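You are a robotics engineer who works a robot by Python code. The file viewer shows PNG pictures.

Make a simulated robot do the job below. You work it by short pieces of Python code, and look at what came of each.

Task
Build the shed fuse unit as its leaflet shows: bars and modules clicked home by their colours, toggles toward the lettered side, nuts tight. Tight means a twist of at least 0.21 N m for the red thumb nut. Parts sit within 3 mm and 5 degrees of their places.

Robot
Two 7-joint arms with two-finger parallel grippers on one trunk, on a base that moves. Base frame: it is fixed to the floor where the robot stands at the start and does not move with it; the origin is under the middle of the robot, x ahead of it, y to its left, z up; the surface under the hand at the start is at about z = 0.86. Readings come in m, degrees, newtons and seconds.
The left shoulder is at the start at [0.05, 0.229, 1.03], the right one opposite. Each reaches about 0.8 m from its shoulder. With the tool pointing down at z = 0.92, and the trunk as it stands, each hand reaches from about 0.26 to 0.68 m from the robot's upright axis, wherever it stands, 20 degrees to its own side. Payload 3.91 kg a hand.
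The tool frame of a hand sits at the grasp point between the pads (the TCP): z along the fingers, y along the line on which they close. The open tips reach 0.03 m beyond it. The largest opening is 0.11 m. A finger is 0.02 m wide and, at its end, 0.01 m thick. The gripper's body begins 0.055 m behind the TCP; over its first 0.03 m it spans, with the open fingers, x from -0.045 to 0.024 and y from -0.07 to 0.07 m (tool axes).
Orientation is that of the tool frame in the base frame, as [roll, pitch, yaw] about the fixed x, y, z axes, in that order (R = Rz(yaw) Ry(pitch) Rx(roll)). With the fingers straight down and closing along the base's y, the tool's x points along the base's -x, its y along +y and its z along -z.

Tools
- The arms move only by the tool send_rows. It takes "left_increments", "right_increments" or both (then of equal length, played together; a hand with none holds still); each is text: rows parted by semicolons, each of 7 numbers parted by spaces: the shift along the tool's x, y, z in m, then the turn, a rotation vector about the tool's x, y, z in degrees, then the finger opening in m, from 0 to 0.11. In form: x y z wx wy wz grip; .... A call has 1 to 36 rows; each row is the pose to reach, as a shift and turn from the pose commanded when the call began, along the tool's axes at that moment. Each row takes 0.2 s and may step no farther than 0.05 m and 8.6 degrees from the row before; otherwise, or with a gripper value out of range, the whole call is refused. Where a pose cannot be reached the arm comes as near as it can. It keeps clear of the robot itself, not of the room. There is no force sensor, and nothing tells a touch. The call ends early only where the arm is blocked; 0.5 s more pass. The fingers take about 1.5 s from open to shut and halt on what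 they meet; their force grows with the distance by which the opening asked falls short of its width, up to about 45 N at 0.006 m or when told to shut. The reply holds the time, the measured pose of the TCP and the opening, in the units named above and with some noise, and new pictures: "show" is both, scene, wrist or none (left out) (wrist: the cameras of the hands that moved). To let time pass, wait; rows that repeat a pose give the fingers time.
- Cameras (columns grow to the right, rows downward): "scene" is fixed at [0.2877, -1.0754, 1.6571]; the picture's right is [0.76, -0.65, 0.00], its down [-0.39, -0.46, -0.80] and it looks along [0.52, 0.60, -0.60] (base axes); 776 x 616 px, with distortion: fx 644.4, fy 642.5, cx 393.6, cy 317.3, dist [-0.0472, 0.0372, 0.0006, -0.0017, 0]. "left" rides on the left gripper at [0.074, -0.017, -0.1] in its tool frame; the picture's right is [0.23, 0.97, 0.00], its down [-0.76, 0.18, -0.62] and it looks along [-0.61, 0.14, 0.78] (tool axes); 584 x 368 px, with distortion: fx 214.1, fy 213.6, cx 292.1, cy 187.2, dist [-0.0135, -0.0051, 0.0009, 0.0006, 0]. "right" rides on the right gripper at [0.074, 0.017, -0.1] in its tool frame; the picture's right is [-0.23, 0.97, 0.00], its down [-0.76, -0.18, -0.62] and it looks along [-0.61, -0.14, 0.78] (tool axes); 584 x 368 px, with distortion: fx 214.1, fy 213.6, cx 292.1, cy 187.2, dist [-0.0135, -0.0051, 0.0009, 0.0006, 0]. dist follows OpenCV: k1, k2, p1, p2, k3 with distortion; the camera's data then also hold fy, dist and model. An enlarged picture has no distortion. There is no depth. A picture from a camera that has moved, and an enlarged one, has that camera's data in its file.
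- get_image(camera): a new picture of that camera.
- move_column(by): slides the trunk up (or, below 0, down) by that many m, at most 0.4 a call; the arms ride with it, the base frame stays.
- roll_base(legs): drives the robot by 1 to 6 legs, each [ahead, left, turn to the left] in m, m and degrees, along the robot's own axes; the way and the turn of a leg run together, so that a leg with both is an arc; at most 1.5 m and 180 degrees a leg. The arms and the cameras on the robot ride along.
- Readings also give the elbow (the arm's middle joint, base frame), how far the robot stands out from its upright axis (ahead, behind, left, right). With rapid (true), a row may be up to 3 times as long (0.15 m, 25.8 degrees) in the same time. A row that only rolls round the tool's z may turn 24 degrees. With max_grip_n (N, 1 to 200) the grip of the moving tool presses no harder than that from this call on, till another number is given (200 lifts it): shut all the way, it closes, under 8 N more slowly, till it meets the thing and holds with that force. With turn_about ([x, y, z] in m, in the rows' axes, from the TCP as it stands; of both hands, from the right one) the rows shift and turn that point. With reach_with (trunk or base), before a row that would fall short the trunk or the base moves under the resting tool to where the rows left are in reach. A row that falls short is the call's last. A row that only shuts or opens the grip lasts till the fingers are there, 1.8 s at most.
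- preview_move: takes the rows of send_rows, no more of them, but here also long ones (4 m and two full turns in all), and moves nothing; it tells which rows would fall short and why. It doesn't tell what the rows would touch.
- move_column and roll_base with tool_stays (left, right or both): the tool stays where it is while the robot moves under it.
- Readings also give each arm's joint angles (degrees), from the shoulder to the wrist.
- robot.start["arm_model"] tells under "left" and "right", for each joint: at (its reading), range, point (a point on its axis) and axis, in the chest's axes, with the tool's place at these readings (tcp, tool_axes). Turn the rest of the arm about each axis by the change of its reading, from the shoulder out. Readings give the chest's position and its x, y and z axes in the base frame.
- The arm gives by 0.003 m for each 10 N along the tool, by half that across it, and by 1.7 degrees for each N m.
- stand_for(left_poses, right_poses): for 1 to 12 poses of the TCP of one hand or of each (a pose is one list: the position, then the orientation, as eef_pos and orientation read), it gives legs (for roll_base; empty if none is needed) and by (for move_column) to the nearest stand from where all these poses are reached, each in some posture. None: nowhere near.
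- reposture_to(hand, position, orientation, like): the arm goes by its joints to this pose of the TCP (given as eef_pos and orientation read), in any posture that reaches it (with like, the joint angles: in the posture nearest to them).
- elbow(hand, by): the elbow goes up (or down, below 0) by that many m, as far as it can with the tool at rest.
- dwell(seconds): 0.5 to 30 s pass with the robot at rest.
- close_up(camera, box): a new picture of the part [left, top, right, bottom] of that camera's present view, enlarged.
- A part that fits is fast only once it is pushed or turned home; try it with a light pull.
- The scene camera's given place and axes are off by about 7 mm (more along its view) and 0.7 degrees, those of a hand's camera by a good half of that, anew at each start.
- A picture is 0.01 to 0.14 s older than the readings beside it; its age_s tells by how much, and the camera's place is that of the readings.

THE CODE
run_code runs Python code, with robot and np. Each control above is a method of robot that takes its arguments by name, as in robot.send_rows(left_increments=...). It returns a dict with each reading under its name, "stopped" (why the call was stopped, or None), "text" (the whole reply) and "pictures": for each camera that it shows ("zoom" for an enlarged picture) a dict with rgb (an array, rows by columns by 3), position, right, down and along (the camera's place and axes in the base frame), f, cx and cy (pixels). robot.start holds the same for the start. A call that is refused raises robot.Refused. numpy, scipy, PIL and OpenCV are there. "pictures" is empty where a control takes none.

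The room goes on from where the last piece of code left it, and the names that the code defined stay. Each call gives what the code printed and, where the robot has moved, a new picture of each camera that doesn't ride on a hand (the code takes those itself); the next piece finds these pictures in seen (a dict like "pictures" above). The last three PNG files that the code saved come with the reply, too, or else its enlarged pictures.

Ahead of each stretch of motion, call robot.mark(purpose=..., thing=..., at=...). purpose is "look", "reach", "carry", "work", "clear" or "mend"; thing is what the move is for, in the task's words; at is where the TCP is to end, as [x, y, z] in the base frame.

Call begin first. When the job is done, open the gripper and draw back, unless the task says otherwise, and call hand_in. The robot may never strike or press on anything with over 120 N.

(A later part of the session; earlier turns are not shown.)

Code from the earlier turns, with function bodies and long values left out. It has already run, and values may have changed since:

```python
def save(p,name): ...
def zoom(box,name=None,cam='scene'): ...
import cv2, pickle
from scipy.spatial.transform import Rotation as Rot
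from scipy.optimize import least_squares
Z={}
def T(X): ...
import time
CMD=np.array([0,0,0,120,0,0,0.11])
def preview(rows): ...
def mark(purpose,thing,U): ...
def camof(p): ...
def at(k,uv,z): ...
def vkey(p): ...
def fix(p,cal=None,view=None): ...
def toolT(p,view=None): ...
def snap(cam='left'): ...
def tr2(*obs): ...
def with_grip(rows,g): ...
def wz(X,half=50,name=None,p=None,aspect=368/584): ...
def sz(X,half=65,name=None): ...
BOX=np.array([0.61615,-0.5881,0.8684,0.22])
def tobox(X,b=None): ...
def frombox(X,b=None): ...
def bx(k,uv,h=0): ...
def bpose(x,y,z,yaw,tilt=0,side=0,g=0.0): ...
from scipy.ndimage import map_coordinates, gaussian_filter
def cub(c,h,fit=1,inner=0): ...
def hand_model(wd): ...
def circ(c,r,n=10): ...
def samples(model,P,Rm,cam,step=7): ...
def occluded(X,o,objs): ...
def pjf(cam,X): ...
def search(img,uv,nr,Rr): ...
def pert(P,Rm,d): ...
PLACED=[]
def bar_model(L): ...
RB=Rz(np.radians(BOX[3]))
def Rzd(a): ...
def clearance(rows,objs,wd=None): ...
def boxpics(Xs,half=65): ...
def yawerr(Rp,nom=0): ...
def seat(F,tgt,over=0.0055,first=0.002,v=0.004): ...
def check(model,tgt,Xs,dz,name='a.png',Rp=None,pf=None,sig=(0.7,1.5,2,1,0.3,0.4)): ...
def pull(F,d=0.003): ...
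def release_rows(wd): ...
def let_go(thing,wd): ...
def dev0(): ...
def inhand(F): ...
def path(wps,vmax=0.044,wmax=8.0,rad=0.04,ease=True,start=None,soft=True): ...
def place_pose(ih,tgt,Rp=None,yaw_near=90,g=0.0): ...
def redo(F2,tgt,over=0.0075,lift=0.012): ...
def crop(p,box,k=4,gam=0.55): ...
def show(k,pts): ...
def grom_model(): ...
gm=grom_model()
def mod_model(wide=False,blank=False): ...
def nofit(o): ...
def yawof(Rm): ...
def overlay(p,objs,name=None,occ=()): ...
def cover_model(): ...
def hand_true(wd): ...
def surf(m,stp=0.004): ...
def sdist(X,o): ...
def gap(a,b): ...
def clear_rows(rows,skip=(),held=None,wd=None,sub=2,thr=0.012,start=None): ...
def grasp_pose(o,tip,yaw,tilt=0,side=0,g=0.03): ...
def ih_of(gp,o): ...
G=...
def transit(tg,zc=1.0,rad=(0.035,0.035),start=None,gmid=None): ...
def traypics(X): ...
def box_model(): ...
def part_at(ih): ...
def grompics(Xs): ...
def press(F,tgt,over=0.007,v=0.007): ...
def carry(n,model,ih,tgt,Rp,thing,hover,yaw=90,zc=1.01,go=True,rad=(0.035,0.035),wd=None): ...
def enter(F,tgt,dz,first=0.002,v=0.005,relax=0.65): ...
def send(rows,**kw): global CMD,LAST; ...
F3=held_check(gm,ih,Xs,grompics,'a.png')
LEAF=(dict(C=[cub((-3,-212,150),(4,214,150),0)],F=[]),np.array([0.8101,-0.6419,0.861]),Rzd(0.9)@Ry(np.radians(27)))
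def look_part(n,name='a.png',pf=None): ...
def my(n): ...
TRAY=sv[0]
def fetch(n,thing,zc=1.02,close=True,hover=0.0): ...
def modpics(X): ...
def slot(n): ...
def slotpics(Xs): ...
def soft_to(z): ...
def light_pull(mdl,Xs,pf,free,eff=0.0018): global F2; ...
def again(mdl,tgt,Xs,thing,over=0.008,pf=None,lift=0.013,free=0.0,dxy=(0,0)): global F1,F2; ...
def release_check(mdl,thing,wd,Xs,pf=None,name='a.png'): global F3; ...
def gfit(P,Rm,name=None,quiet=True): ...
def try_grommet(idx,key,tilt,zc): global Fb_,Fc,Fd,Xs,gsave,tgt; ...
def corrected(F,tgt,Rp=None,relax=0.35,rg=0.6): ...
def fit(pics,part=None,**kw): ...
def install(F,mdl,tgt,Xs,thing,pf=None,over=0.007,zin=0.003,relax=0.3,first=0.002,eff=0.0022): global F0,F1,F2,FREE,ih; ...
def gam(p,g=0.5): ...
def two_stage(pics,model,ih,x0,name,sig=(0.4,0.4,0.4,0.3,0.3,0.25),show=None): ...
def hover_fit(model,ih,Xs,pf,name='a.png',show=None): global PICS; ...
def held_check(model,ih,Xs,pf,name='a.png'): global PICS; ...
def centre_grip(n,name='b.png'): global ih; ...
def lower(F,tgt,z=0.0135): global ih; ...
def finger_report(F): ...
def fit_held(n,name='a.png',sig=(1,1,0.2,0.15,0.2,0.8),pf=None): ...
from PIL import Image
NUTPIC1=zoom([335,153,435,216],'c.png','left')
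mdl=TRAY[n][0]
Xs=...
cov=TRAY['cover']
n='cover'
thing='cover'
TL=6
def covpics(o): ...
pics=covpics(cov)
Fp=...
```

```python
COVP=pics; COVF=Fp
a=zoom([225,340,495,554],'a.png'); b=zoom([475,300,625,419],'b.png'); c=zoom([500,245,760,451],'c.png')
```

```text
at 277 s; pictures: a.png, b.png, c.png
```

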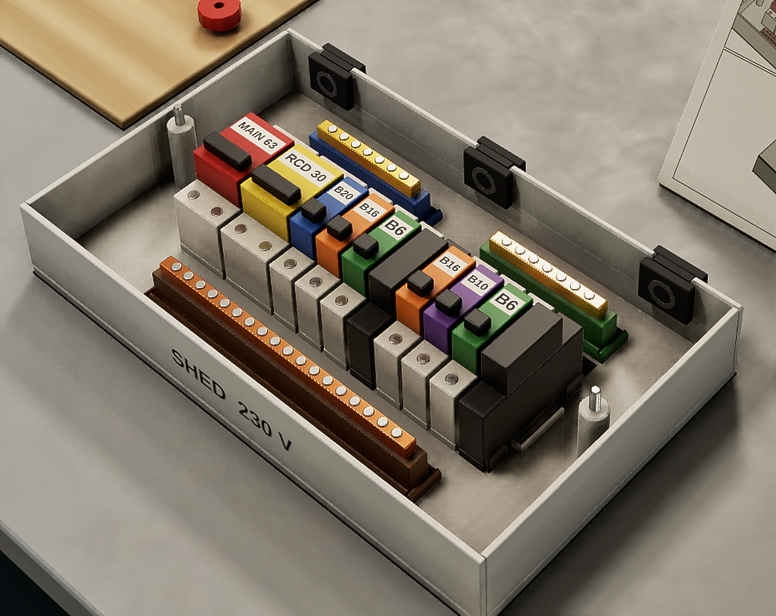

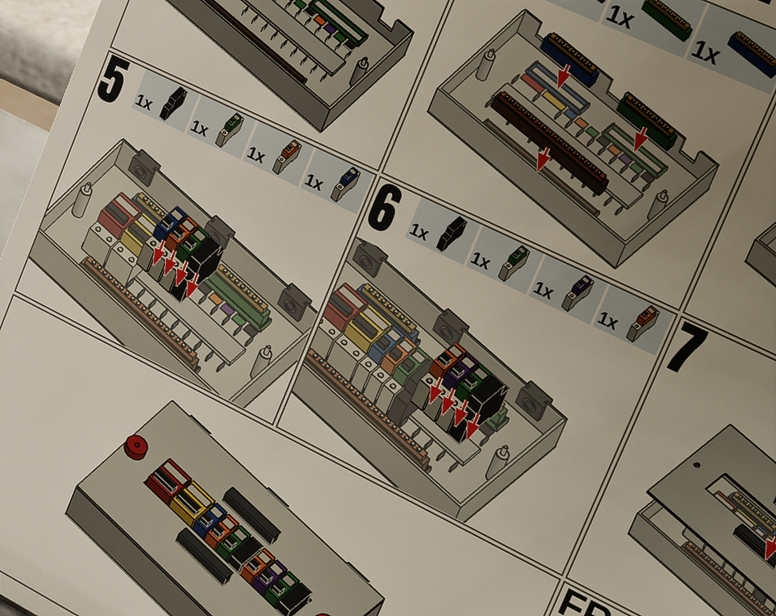

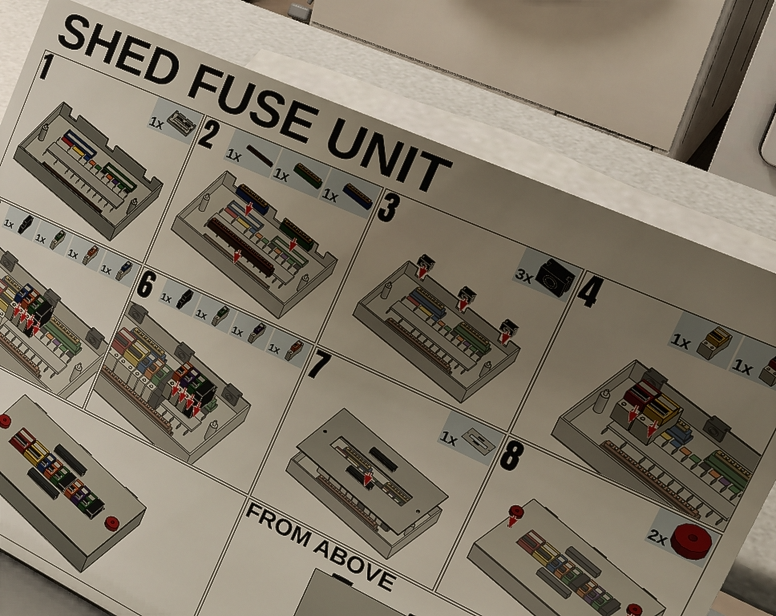

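```python
def cover_p(p):
    ox,oy,wx,wy,t,hx,hw,hl,hh,hy,hr=p
    C=[cub((s*(ox+wx)/2,0,t/2),((ox-wx)/2,wy,t/2),1,0) for s in (-1,1)]+[cub((0,s*(oy+wy)/2,t/2),(ox,(oy-wy)/2,t/2),1,0) for s in (-1,1)]+[cub((s*hx,0,t+hh/2),(hw,hl,hh/2),0.7,0.0) for s in (-1,1)]
    return dict(C=C,F=[circ((0,s*hy,t),hr,14) for s in (-1,1)])
def parfit(pics,mf,p0,psig,P,Rm,Ft,sig=(1,1,0.5,0.1,0.1,0.3),vsig=(0.5,0.1),rads=(1.5,1.0,0.6,0.45),name='a.png',show=None,wd=None,occ=()):
    p0=np.array(p0,float); npar=len(p0); wp=[p for p in pics if camof(p)=='left']
    x=np.zeros(12+npar)
    if wp:
        P0,R0_=toolT(wp[0],{}); x[:3]=Ft[2]-P0; x[3:6]=Rot.from_matrix(Ft[3]@R0_.T).as_rotvec()
    xp=x.copy(); hm=hand_model(wd or LAST['left_width'])
    imgs=[gaussian_filter(np.sqrt(p['rgb'].astype(np.float32))*16,(0.7,0.7,0)) for p in pics]
    S=np.r_[np.ones(3)*vsig[0]/1000,[np.radians(vsig[1])]*3,np.array(sig[:3])/1000,np.radians(sig[3:]),psig]
    def state(x):
        cams=[fix(p,None,{vkey(p):x[:6]}) for p in pics]; Pp,Rp=pert(P,Rm,x[6:12]); return cams,Pp,Rp,mf(p0+x[12:])
    for rad in rads:
        cams,Pp,Rp,m=state(x); M=[]; objs=[(m,Pp,Rp)]+([(hm,Ft[2],Ft[3])] if Ft is not None else [])+list(occ)
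        for ci,(cam,img) in enumerate(zip(cams,imgs)):
            for kind,k in [('C',k) for k in range(len(m['C']))]+[('F',k) for k in range(len(m['F']))]:
                sub=dict(C=[m['C'][k]] if kind=='C' else [],F=[m['F'][k]] if kind=='F' else [])
                pts,dirs,ws=samples(sub,Pp,Rp,cam)
                if not len(pts): continue
                X=pts@Rp.T+Pp; dep=(X-cam['position'])@cam['along']; uv=pjf(cam,X); H,W_=img.shape[:2]
                ok=(dep>0.02)&(uv[:,0]>6)&(uv[:,0]<W_-6)&(uv[:,1]>6)&(uv[:,1]<H-6)
                ok[ok]=~occluded(X[ok],cam['position'],objs)
                if ok.sum()<2: continue
                t=pjf(cam,X[ok]+dirs[ok]@Rp.T*2e-4)-uv[ok]; t/=np.linalg.norm(t,axis=1)[:,None]; nr=np.c_[-t[:,1],t[:,0]]
                ppm=cam['f']/np.median(dep[ok])/1000; d,g=search(img,uv[ok],nr,max(2,round(rad*ppm)))
                wt=ws[ok]*np.clip((g-2)/10,0,1)/np.maximum(0.7,0.12*cam['f']/dep[ok]/1000)
                if kind=='C': co=(pts[ok]-m['C'][k]['c'])/m['C'][k]['h']
                else:
                    f=m['F'][k]; co=np.zeros((ok.sum(),len(f)))
                    for r_,q in enumerate(pts[ok]):
                        best=None
                        for e in range(len(f)):
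                            a,b=f[e],f[(e+1)%len(f)]; tt=np.clip((q-a)@(b-a)/((b-a)@(b-a)),0,1); dd=np.linalg.norm(a+tt*(b-a)-q)
                            if best is None or dd<best[0]: best=(dd,e,tt)
                        co[r_,best[1]]=1-best[2]; co[r_,(best[1]+1)%len(f)]=best[2]
                M.append((ci,kind,k,co,uv[ok]+nr*d[:,None],nr,wt,ppm))
        def pp(m,kind,k,co): return m['C'][k]['c']+co*m['C'][k]['h'] if kind=='C' else co@m['F'][k]
        def res(x):
            cams,Pp,Rp,m=state(x)
            e=np.concatenate([((pjf(cams[ci],pp(m,kind,k,co)@Rp.T+Pp)-uvm)*nr).sum(1)*wt for ci,kind,k,co,uvm,nr,wt,_ in M]); c=1.0 if rad<0.7 else 2.0
            return np.r_[np.sign(e)*np.sqrt(c*c*np.log1p((e/c)**2))*0.5,(x-xp)/S]
        s=least_squares(res,x,x_scale=S); x=s.x
    cams,Pp,Rp,m=state(x); ims=[p['rgb'].copy() for p in pics]; E={}
    for ci,kind,k,co,uvm,nr,wt,ppm in M:
        uv=pjf(cams[ci],pp(m,kind,k,co)@Rp.T+Pp); E.setdefault(ci,[]).extend(np.abs(((uv-uvm)*nr).sum(1))[wt>0]/ppm)
        for q,w_ in zip(uv,wt): cv2.circle(ims[ci],(int(round(q[0]*8)),int(round(q[1]*8))),7,(0,255,0) if w_>0 else (255,0,255),-1,cv2.LINE_AA,3)
    sd=np.sqrt(np.diag(np.linalg.inv(s.jac.T@s.jac)))
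    print({k:(len(v),round(float(np.median(v)),2)) for k,v in E.items()}); print('par',(p0+x[12:]).round(2),'\nsd',sd[12:].round(2)); print('pose',Pp,Rot.from_matrix(Rp).as_euler('xyz',degrees=True).round(2),'tool',((x[:3]-xp[:3])*1000).round(2),np.degrees(x[3:6]-xp[3:6]).round(2))
    if name:
        idx=show if show is not None else range(len(pics))
        wi=[ims[i] for i in idx if camof(pics[i])=='left']; si=[ims[i] for i in idx if camof(pics[i])=='scene']
        parts=([np.vstack(wi[:2])] if wi else [])+si[:1 if wi else 2]; h=max(a.shape[0] for a in parts)
        Image.fromarray(np.hstack([np.pad(a,((0,h-a.shape[0]),(0,0),(0,0))) for a in parts])).save(name)
    return p0+x[12:],Pp,Rp
cp,Pc,Rc=parfit(COVP,cover_p,[104.6,174.7,23.8,122.3,3,50,6.5,40,14,158.1,4.0],[1,1,1,1,0.3,1,1,1,1,0.3,0.5],COVF[0],COVF[1],COVF,show=[1,2,4])
```

```text
{0: (100, 0.07), 1: (118, 0.12), 2: (174, 0.12), 3: (326, 0.07), 4: (383, 0.06)}
par [104.74 175.2   24.62 121.87   3.84  49.94   6.38  39.06  15.28 158.19   4.15] 
sd [0.1  0.25 0.07 0.18 0.14 0.08 0.06 0.13 0.14 0.23 0.18]
pose [0.8672 0.0159 0.8802] [ 0.03 -0.    0.84] tool [-0.09 -0.46  0.19] [-0.06 -0.05 -0.06]
at 277 s; pictures: a.png
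```

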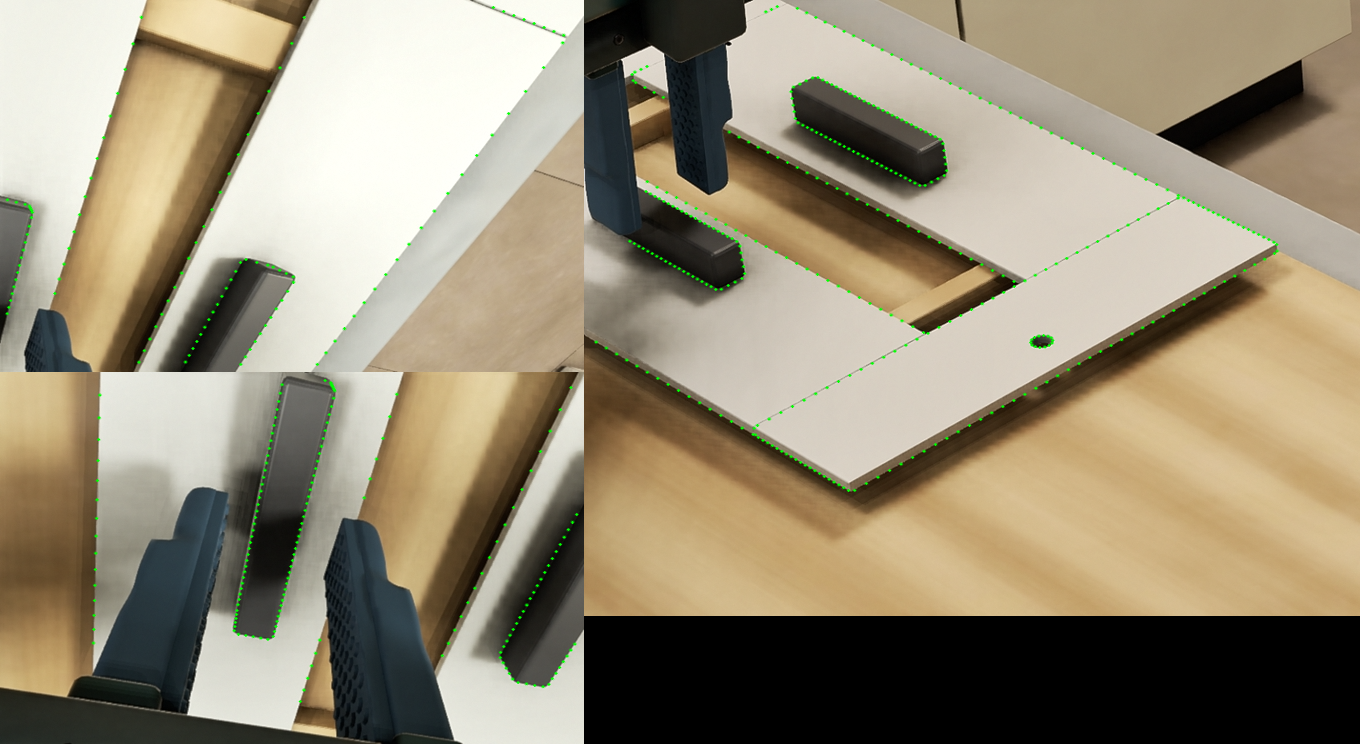

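```python
CM=cover_p(cp); cov=(CM,Pc,Rc); TRAY['cover']=cov
gp=grasp_pose(cov,(-50,0,3.84+1.0+10*np.sin(np.radians(TL))),yawof(Rc)+90,TL,0,CMD[6]); dv=COVF[2]-CMD[:3]
gp[:3]-=0.65*dv+0.35*np.array([-0.0007,-0.0005,0.0005]); print('shift',((gp[:3]-CMD[:3])*1000).round(2))
send(with_grip(path([gp],vmax=0.018),0.0))
time.sleep(0.3); pics=covpics(cov)
Fp=fit(pics,cov,held=False,sig=(1,1,0.3,0.1,0.1,0.5),vsig=(1.5,0.15),usebox=False,rads=(2.5,1.5,1,0.6,0.45),x0=dev0()*0.8,static=[],name='a.png',show=[1,2,4])
ih=inhand(Fp); print(ih[0]*1000)
```

```text
shift [ -0.42  -0.19 -17.95]
t=278.3 err [-0.8, 0.4, 1.7, -0.1, -0.1, 0.2] w 0.0136 q [64, 98, -116, 38, 130, -64, -98] chest z 1.2155
  0P:81/0.07 1P:106/0.15 2P:140/0.11 3P:281/0.09 4P:348/0.06 | tool dev mm [-0.05 -0.96  1.24] deg [-0.   -0.09 -0.06]  | part [0.867  0.0157 0.8803] rpy [0.02 0.01 0.82]
[-0.0087 49.749  36.9721]
at 278 s; pictures: scene, a.png
```

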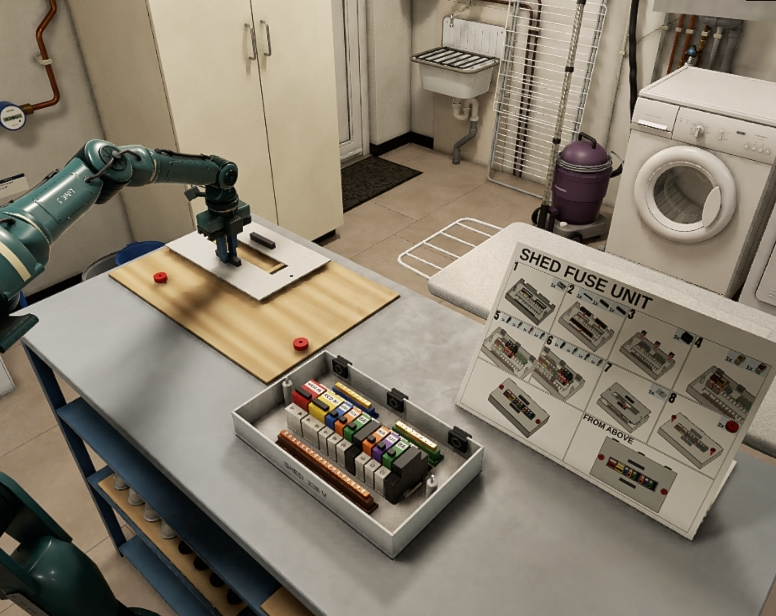

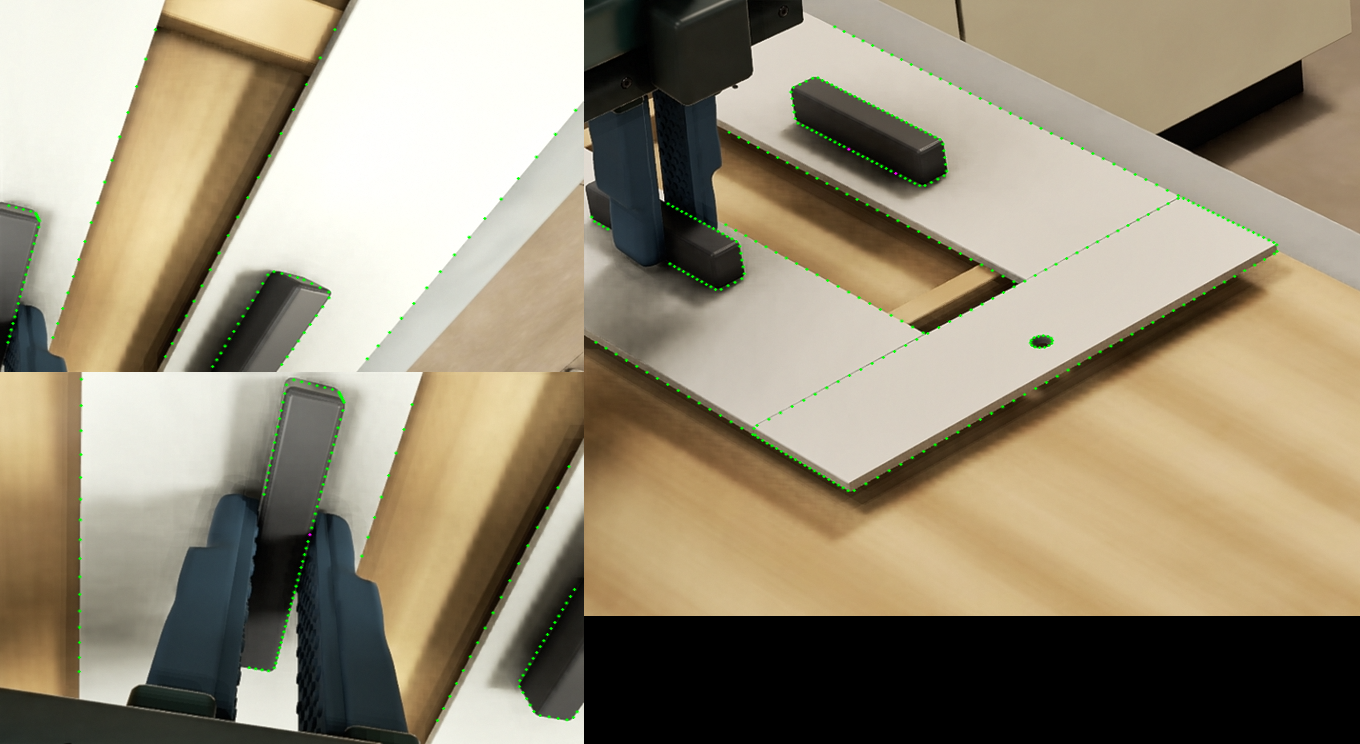

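```python
DEV=np.array([-0.0003,-0.0006,0.0])
CT=np.array([0,0,0.0476])
tg=place_pose(ih,CT,RB,90); print(tg)
mark('carry','cover',tg)
a=CMD.copy(); a[2]+=0.035; a[1]-=0.002
send(path([a],vmax=0.02))
time.sleep(0.3); o=(CM,)+part_at(ih); pics=covpics(o)
Fp=fit(pics,o,held=True,sig=(0.5,0.5,0.7,1,2,0.3),vsig=(1.5,0.15),usebox=False,rads=(3.5,2.5,1.5,1,0.6,0.45),x0=dev0()*0.8,static=[],name='a.png',show=[1,2,4])
ih2=inhand(Fp); print(ih2[0]*1000,np.degrees(Rot.from_matrix(ih2[1]@ih[1].T).as_rotvec()))
```

```text
[ 0.5666 -0.5915  0.9527 90.1927  5.9793 -0.1007  0.    ]
t=279.9 err [-0.9, 2.9, 0.4, -0.1, -0.1, 0.2] w 0.0136 q [62, 103, -103, 42, 120, -69, -95] chest z 1.2155
  0P:72/0.06 1P:101/0.15 2P:131/0.11 3P:289/0.08 4P:350/0.07 | tool dev mm [-0.42  0.2   0.46] deg [-0.03 -0.01 -0.05]  | part [0.8666 0.0147 0.9145] rpy [-0.02  0.15  0.85]
[-0.1176 49.8055 36.9359] [ 0.0634 -0.0038 -0.0137]
at 280 s; pictures: scene, a.png
```

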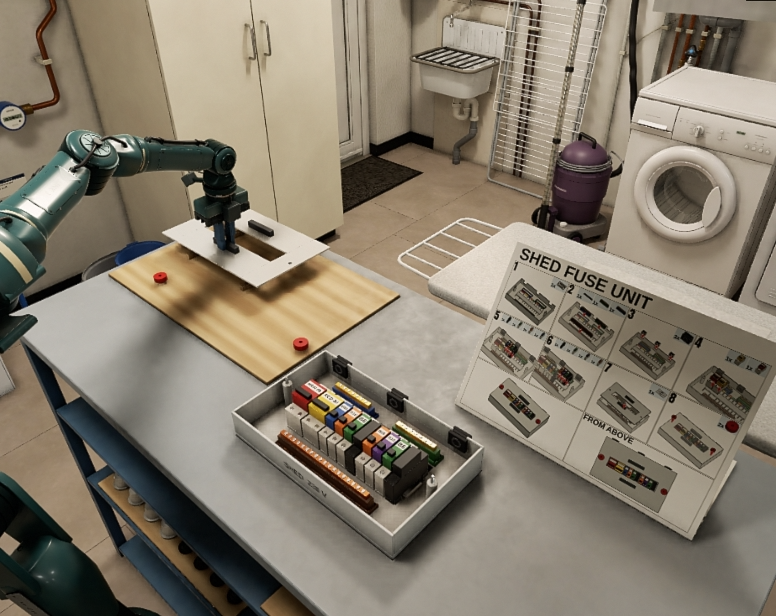

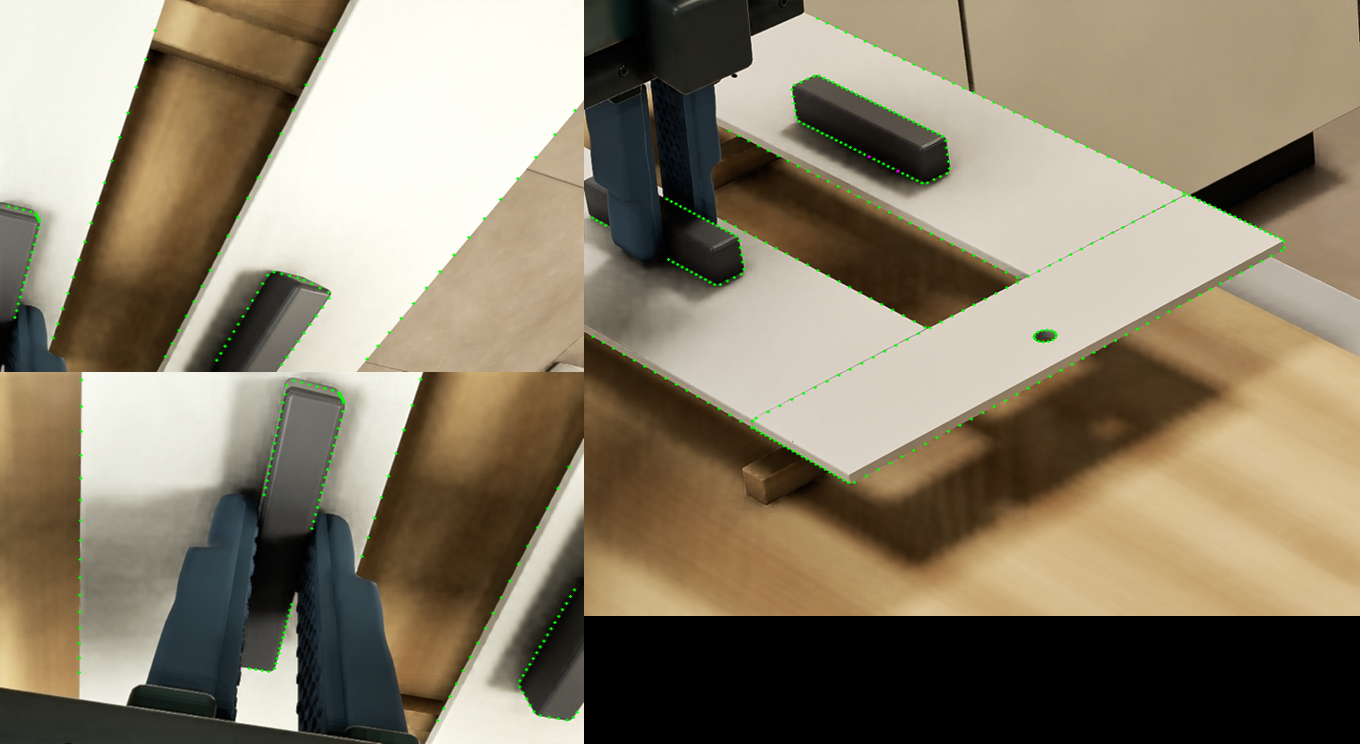

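```python
ih=ih2; TRAY.pop('cover',None)
tg=place_pose(ih,CT,RB,90); hv=tg.copy(); hv[2]+=0.0245
u1=CMD.copy(); u1[2]=1.012; u1[:2]+=[-0.035,-0.05]; u2=hv.copy(); u2[2]=1.012
um=u2.copy(); um[:2]+=[0.02,0.20]
rows=path([u1,um,u2,hv],vmax=0.04,rad=[0.05,0.12,0.025]); pv=preview(rows); cl=clear_rows(rows,held=(CM,ih),wd=0.0136,thr=0.06); print(len(rows),pv,cl)
```

```text
21 every row is in reach {('part', 'box'): (0.0103, 20), ('part', 'p6'): (0.0066, 20), ('part', 'p7'): (0.0066, 20), ('part', 'p10'): (0.0066, 20), ('part', 'p8'): (0.0066, 20), ('hand', 'box'): (0.046, 20), ('part', 'p11'): (0.0066, 20), ('part', 'p9'): (0.0066, 20), ('hand', 'p6'): (0.0401, 14), ('part', 'p12'): (0.0066, 20), ('part', 'p13'): (0.0066, 20), ('hand', 'p7'): (0.0363, 20), ('part', 'p14'): (0.0066, 20), ('part', 'p15'): (0.0066, 20), ('hand', 'p10'): (0.0211, 20), ('hand', 'p8'): (0.0168, 20), ('hand', 'p11'): (0.016, 20), ('part', 'p3'): (0.0261, 20), ('part', 'p4'): (0.0261, 20), ('part', 'p5'): (0.0261, 20), ('hand', 'p9'): (0.0198, 20), ('hand', 'p12'): (0.0356, 20), ('hand', 'p0'): (0.0469, 20), ('part', 'p0'): (0.0412, 20), ('part', 'p1'): (0.0416, 20), ('part', 'p2'): (0.0415, 20), ('hand', 'p13'): (0.0542, 20)}
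at 280 s; pictures: scene
```

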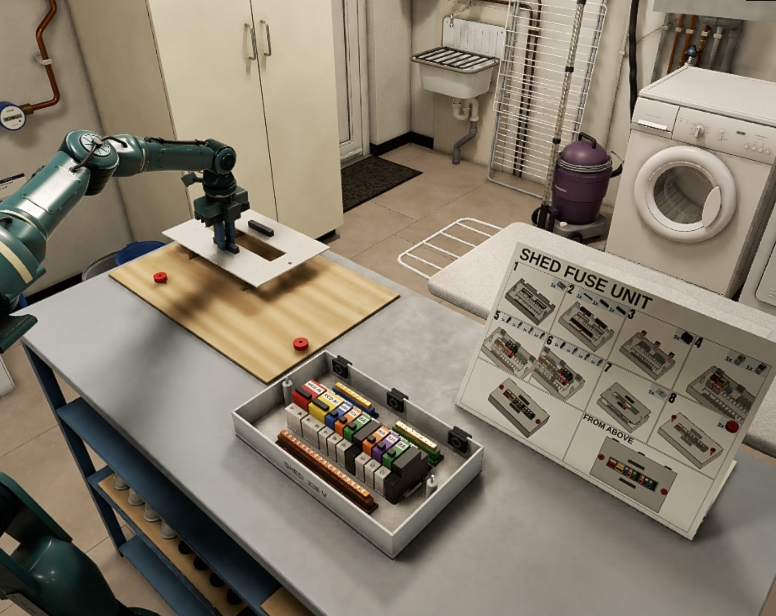

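```python
print('right tcp',T(LAST['right_eef_pos']) if 'right_eef_pos' in LAST else T(robot.start['right_eef_pos']))
print([k for k in LAST.keys()])
rt=T(LAST['right_eef_pos']) if 'right_eef_pos' in LAST else None
if rt is None or rt[0]<0.42:
    send(rows)
    def cbpics():
        w=snap(); return [zoom([100,0,390,183],None,'left'),zoom([290,0,580,183],None,'left'),zoom([250,40,490,191],None,'left'),zoom([190,110,430,261],None,'left'),sz(frombox([0,0.13,0.055]),65),sz(frombox([0,-0.13,0.055]),65),sz(frombox([-0.08,-0.12,0.045]),65)]
    time.sleep(0.6); PICS=cbpics(); save(snap(),'b.png')
    F=two_stage(PICS,CM,ih,dev0()*0.7+[0,-0.0007,0],'a.png',sig=(0.4,0.4,0.4,0.3,0.3,0.15),show=[2,3,5])
```

```text
right tcp [ 0.0212 -0.8218  1.3735]
['stopped', 'text', 'time', 'left_eef_pos', 'left_orientation', 'left_width', 'left_joint angles', 'left_elbow', 'right_eef_pos', 'right_orientation', 'right_width', 'right_joint angles', 'right_elbow', "left joints allow a turn about the tool's z of", 'trunk travel left (down, up)', 'robot x, y, heading', 'stands out', 'chest position', 'chest axes', 'pictures']
t=284.5 err [-1.4, 0.4, -1.3, -0.0, 0.0, 0.1] w 0.0136 q [65, 51, -64, 92, 76, -103, 8] chest z 1.2153
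  0P:72/0.07 1P:101/0.13 2P:126/0.07 3P:129/0.09 4P:109/0.06 5P:169/0.04 6P:114/0.03 | tool dev mm [ 0.48 -1.03 -0.95] deg [-0.08 -0.4  -0.09]  | part in box mm [ 1.04 -0.58 71.29] rpy [-0.07 -0.27 -0.11]
at 284 s; pictures: scene, b.png, a.png
```

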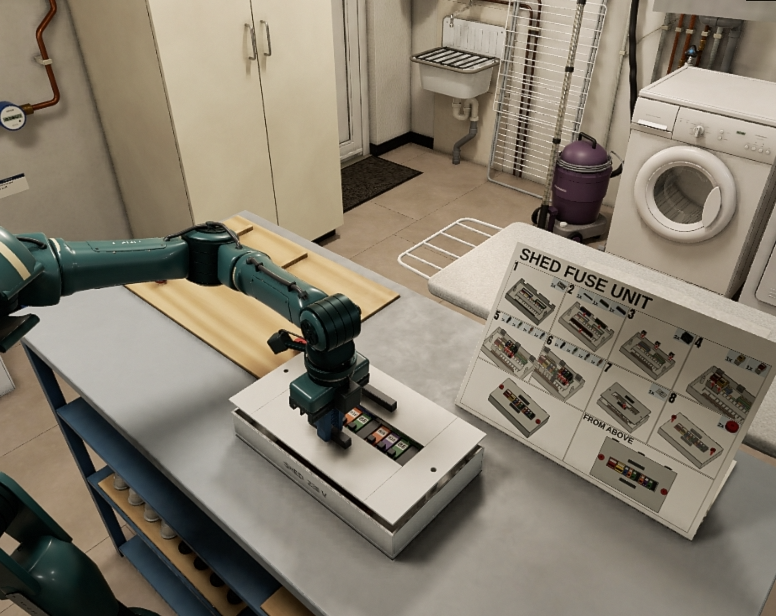

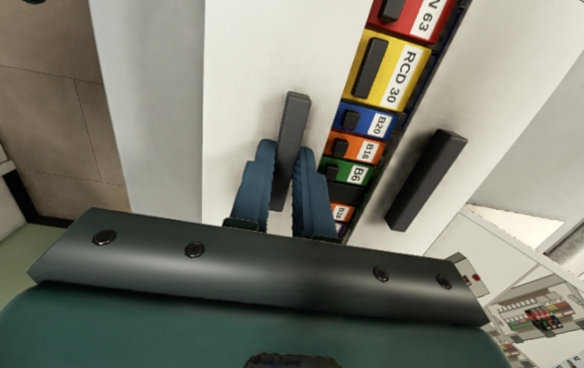

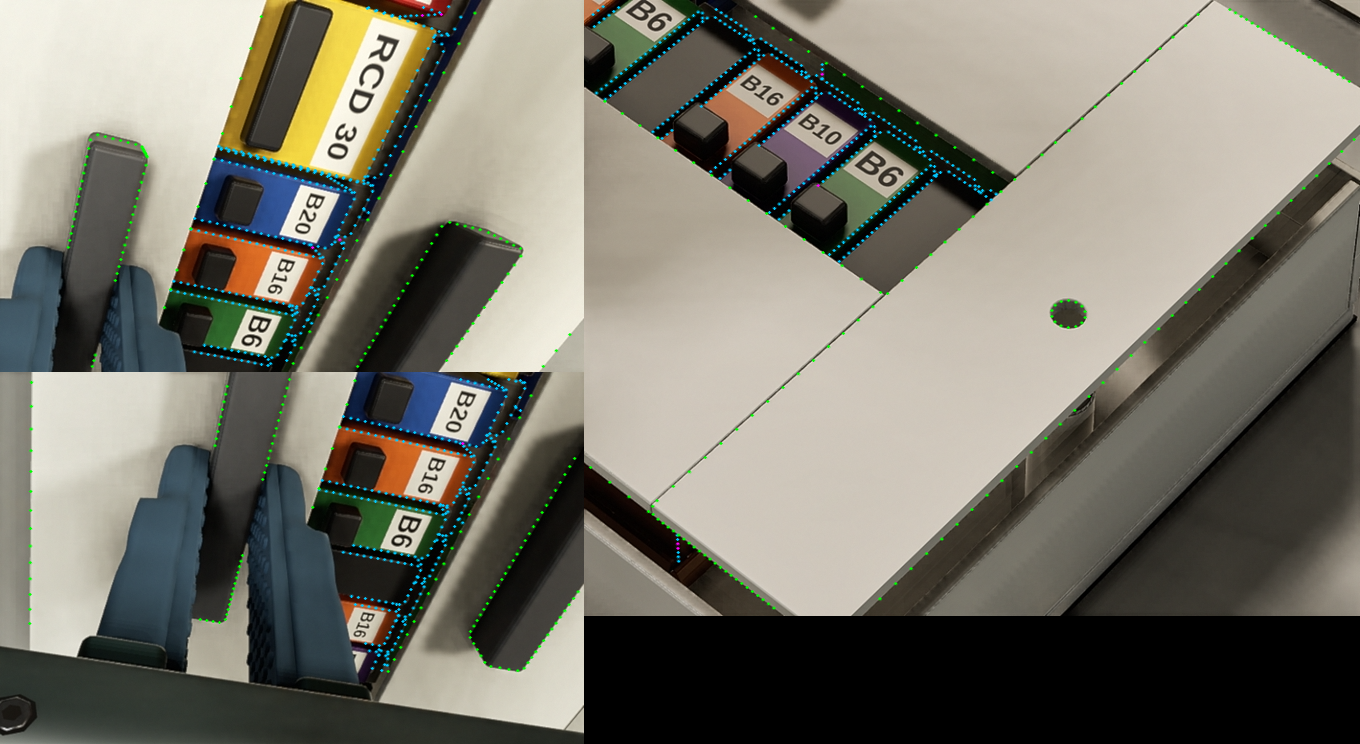

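```python
mark('work','cover',tg)
ih=inhand(F); a=corrected(F,CT,RB,relax=0.3,rg=0.7); b=a.copy(); a[2]-=0.003; b[2]-=tobox(F[0])[2]-0.057
send(path([a,b],vmax=0.004,rad=0.001)); time.sleep(0.3)
PICS=cbpics(); F=two_stage(PICS,CM,ih,dev0()*[0.7,0.7,1]+[0,-0.0007,0],'a.png',sig=(0.4,0.4,0.4,0.3,0.3,0.15),show=[2,3,5])
save(PICS[4],'b.png')
```

```text
corr [-0.8   0.45] [0.05 0.19 0.08]
t=285.9 err [-0.8, 0.6, 0.7, -0.2, 0.1, -0.2] w 0.0136 q [64, 51, -64, 92, 75, -101, 8] chest z 1.2153
  0P:69/0.07 1P:84/0.14 2P:109/0.11 3P:112/0.10 4P:91/0.13 5P:152/0.03 6P:133/0.06 | tool dev mm [-0.62 -1.26 -0.14] deg [-0.15 -0.46 -0.22]  | part in box mm [-0.81 -0.4  57.86] rpy [ 0.01 -0.17 -0.12]
at 286 s; pictures: scene, a.png, b.png
```

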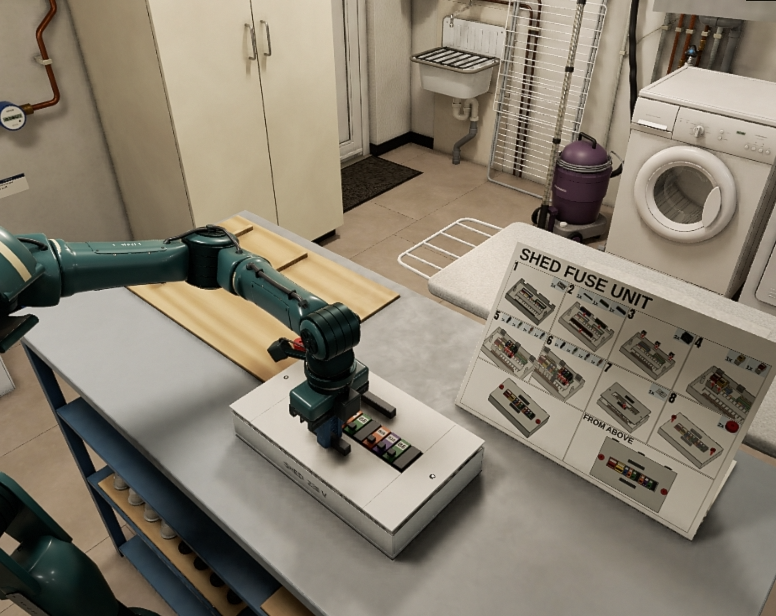

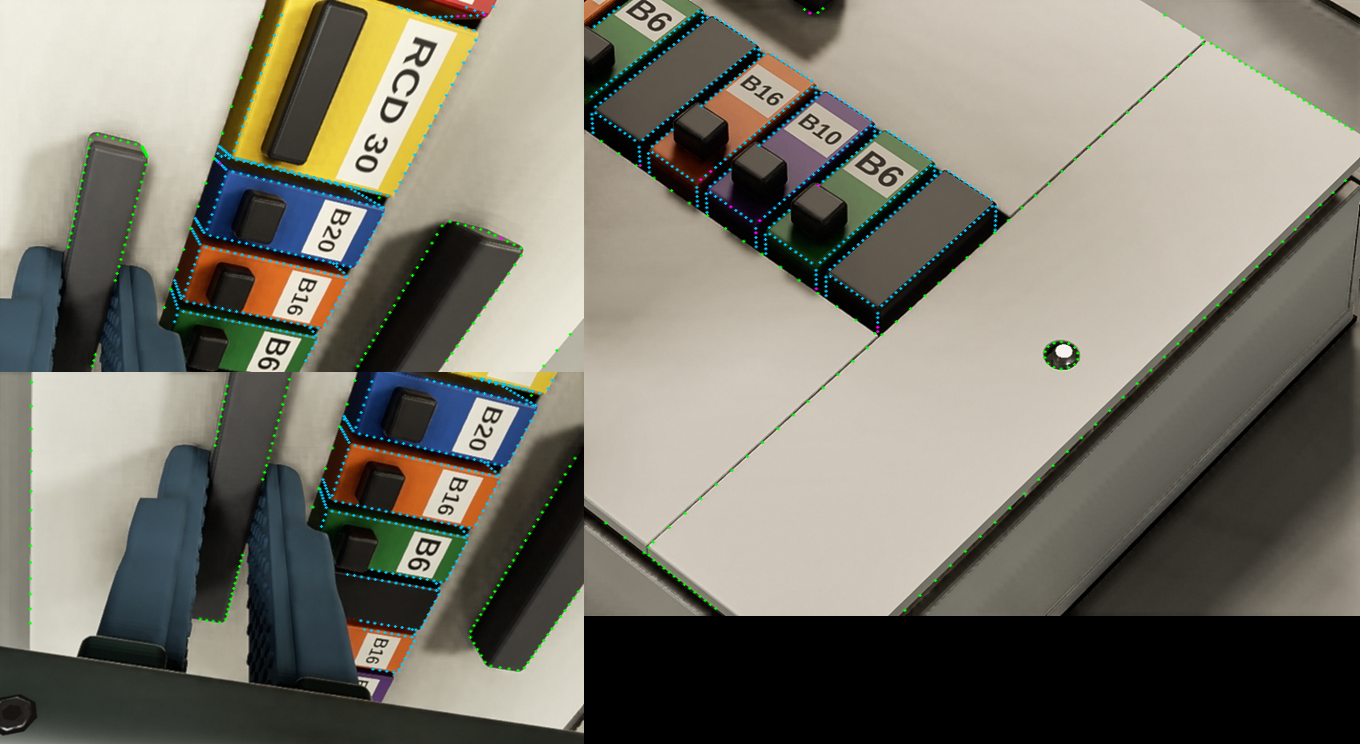

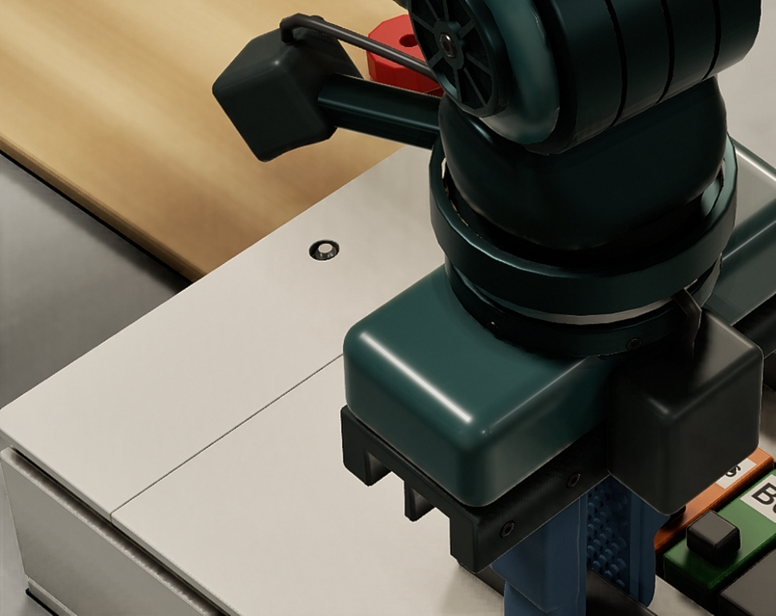

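```python
ih=inhand(F); b=CMD.copy(); b[0]+=0.0003; b[1]+=0.0002; b[3]+=0.05; b[2]-=tobox(F[0])[2]-0.0476+0.0015
send(path([b],vmax=0.004)); time.sleep(0.3)
PICS=cbpics(); F=two_stage(PICS,CM,ih,dev0()*[0.7,0.7,1]+[0,-0.0007,0],'a.png',sig=(0.4,0.4,0.4,0.3,0.3,0.15),show=[2,3,5])
save(PICS[6],'b.png')
```

```text
t=287.1 err [-0.4, 0.2, 2.3, -0.2, -0.1, -0.0] w 0.0136 q [63, 50, -65, 91, 74, -100, 8] chest z 1.2154
  0P:69/0.06 1P:82/0.12 2P:108/0.11 3P:111/0.14 4P:98/0.10 5P:146/0.07 6P:142/0.04 | tool dev mm [ 0.12 -1.19  1.67] deg [ 0.03 -0.33 -0.23]  | part in box mm [ 0.14 -0.18 47.72] rpy [ 0.02 -0.02 -0.11]
at 287 s; pictures: scene, a.png, b.png
```

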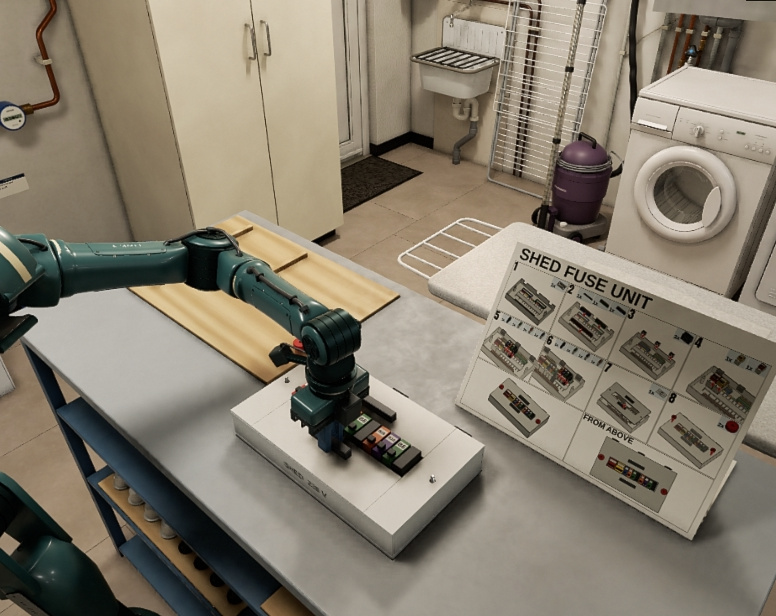

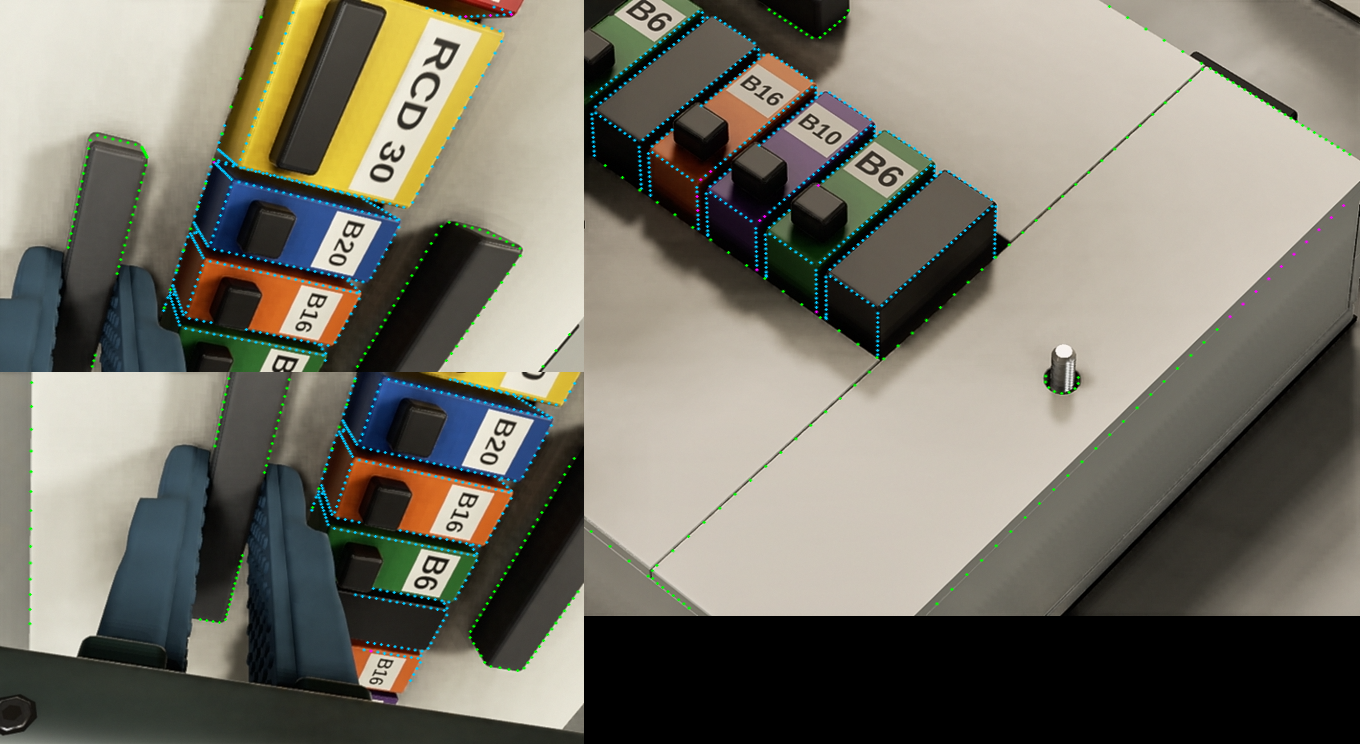

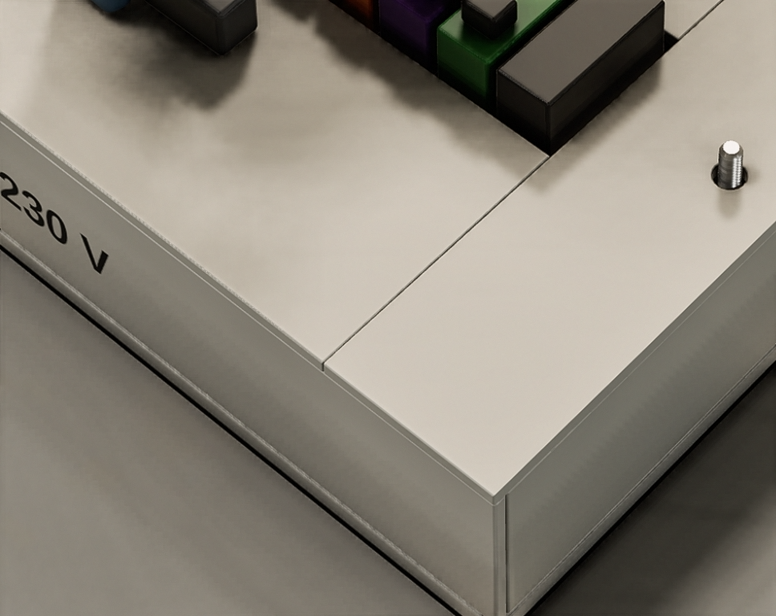

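```python
let_go('cover',0.024); time.sleep(0.3)
PICS=cbpics()
Fc=fit(PICS,(CM,F[0],F[1]),held=False,sig=(0.5,0.5,0.7,0.2,0.2,0.2),vsig=(2,0.2),rads=(2.5,1.5,1,0.6,0.45),x0=dev0()*0.8+[0,-0.0005,0],name=None)
COVER=(CM,Fc[0],Fc[1]); PLACED.append(COVER)
print(LAST["left joints allow a turn about the tool's z of"])
NS1=sz(np.array([0.6774,0.0786,0.877]),22,'a.png'); SR=sz(frombox([0,-0.1581,0.056]),20,'b.png'); SL=sz(frombox([0,0.1581,0.056]),20,'c.png')
```

```text
t=287.7 err [-0.6, -0.0, -0.7, -0.1, -0.0, -0.0] w 0.0244 q [63, 50, -65, 91, 74, -100, 8] chest z 1.2152
  0P:88/0.09 1P:83/0.13 2P:130/0.13 3P:146/0.13 4P:105/0.09 5P:145/0.07 6P:142/0.04 | tool dev mm [ 0.16 -1.19 -0.5 ] deg [ 0.11 -0.28 -0.23]  | part in box mm [ 0.08 -0.23 47.81] rpy [ 0.02 -0.   -0.11]
[180.0, -170.0]
at 288 s; pictures: scene, a.png, b.png, c.png
```

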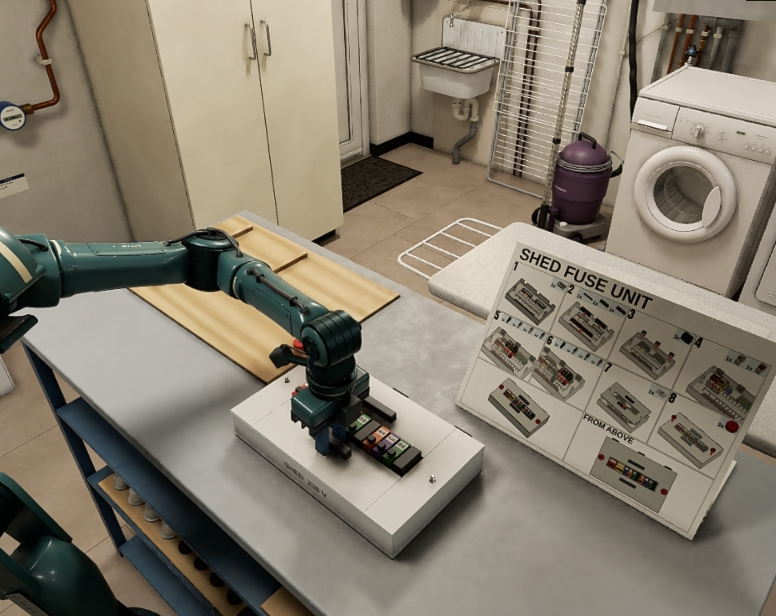

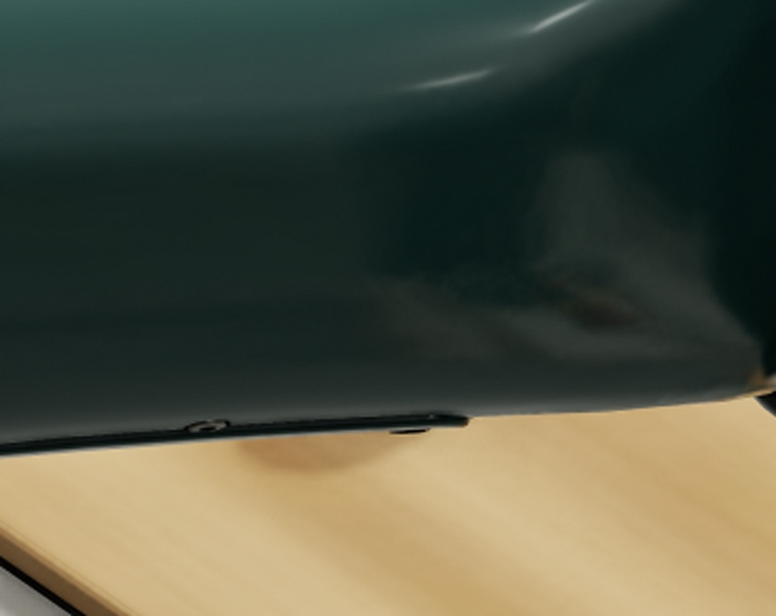

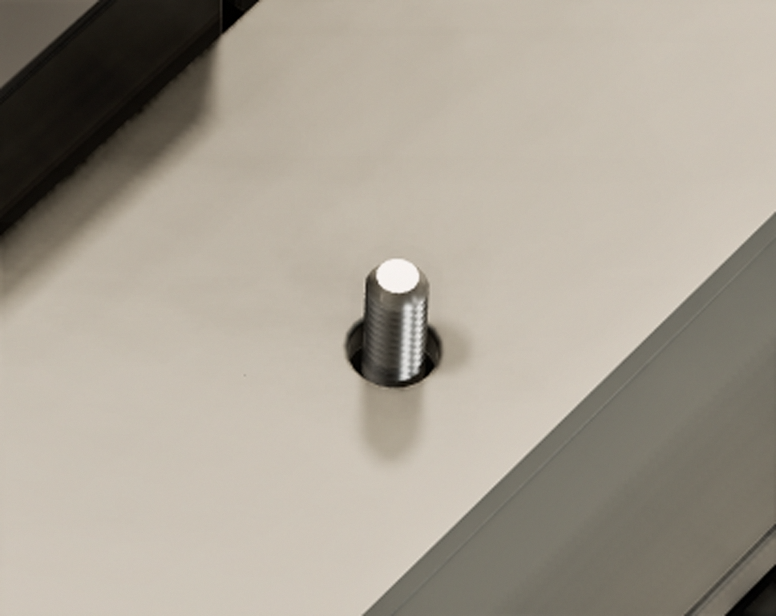

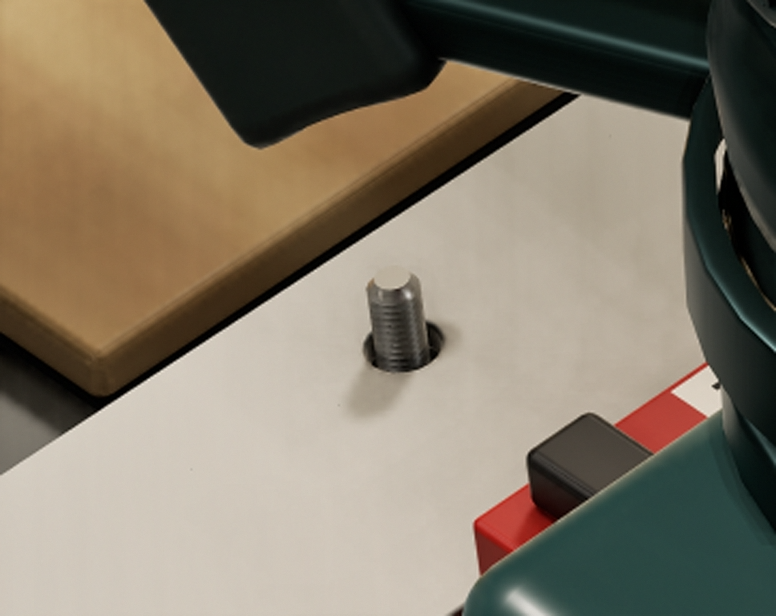

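```python
for nm,p,top,hole in (('R',SR,(397.3,275.3),(393,351)),('L',SL,(392.3,277.5),(404,346))):
    for z in (61,62,63): print(nm,z,(tobox(at(p,top,BOX[2]+z/1000))*1000).round(2))
    print(nm,'hole',(tobox(at(p,hole,BOX[2]+0.0517))*1000).round(2))
c=fix(SR); print('mm/px',np.linalg.norm(frombox([0,-0.158,0.06])-c['position'])/c['f']*1000)
print(TRAY['nut1'],TRAY['nut2'])
# earlier pictures that show the nuts
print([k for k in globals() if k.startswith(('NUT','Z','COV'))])
X=np.array([0.7294,-0.3315,0.877]); save(PICS[4],'a.png')
Image.fromarray(NUTPIC1['rgb'][80:300,170:410]).resize((960,880),Image.BICUBIC).save('b.png')
print(list(Z.keys()))
```

```text
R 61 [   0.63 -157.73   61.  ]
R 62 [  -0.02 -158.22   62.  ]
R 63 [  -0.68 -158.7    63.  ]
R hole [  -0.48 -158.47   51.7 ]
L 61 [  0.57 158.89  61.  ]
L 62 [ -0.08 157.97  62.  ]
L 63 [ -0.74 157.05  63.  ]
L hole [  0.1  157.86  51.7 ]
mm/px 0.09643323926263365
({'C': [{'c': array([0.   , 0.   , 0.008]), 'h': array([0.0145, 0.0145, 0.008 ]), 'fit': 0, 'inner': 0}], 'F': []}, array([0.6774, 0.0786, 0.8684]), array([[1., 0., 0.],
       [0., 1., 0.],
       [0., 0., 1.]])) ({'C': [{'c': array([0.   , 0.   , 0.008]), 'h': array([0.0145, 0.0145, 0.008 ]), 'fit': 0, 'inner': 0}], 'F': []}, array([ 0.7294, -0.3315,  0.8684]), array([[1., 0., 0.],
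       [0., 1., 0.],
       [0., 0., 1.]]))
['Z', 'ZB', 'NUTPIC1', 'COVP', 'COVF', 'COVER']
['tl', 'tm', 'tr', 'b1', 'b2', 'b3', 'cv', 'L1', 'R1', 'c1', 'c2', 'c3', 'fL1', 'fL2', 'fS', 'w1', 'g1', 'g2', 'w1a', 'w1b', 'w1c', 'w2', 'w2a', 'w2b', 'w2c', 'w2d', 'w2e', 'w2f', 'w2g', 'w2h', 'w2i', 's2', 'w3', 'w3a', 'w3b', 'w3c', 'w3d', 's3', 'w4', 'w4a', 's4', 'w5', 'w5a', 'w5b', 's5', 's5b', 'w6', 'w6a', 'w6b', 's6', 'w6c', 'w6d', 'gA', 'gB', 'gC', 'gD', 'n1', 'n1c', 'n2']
at 288 s; pictures: a.png, b.png
```

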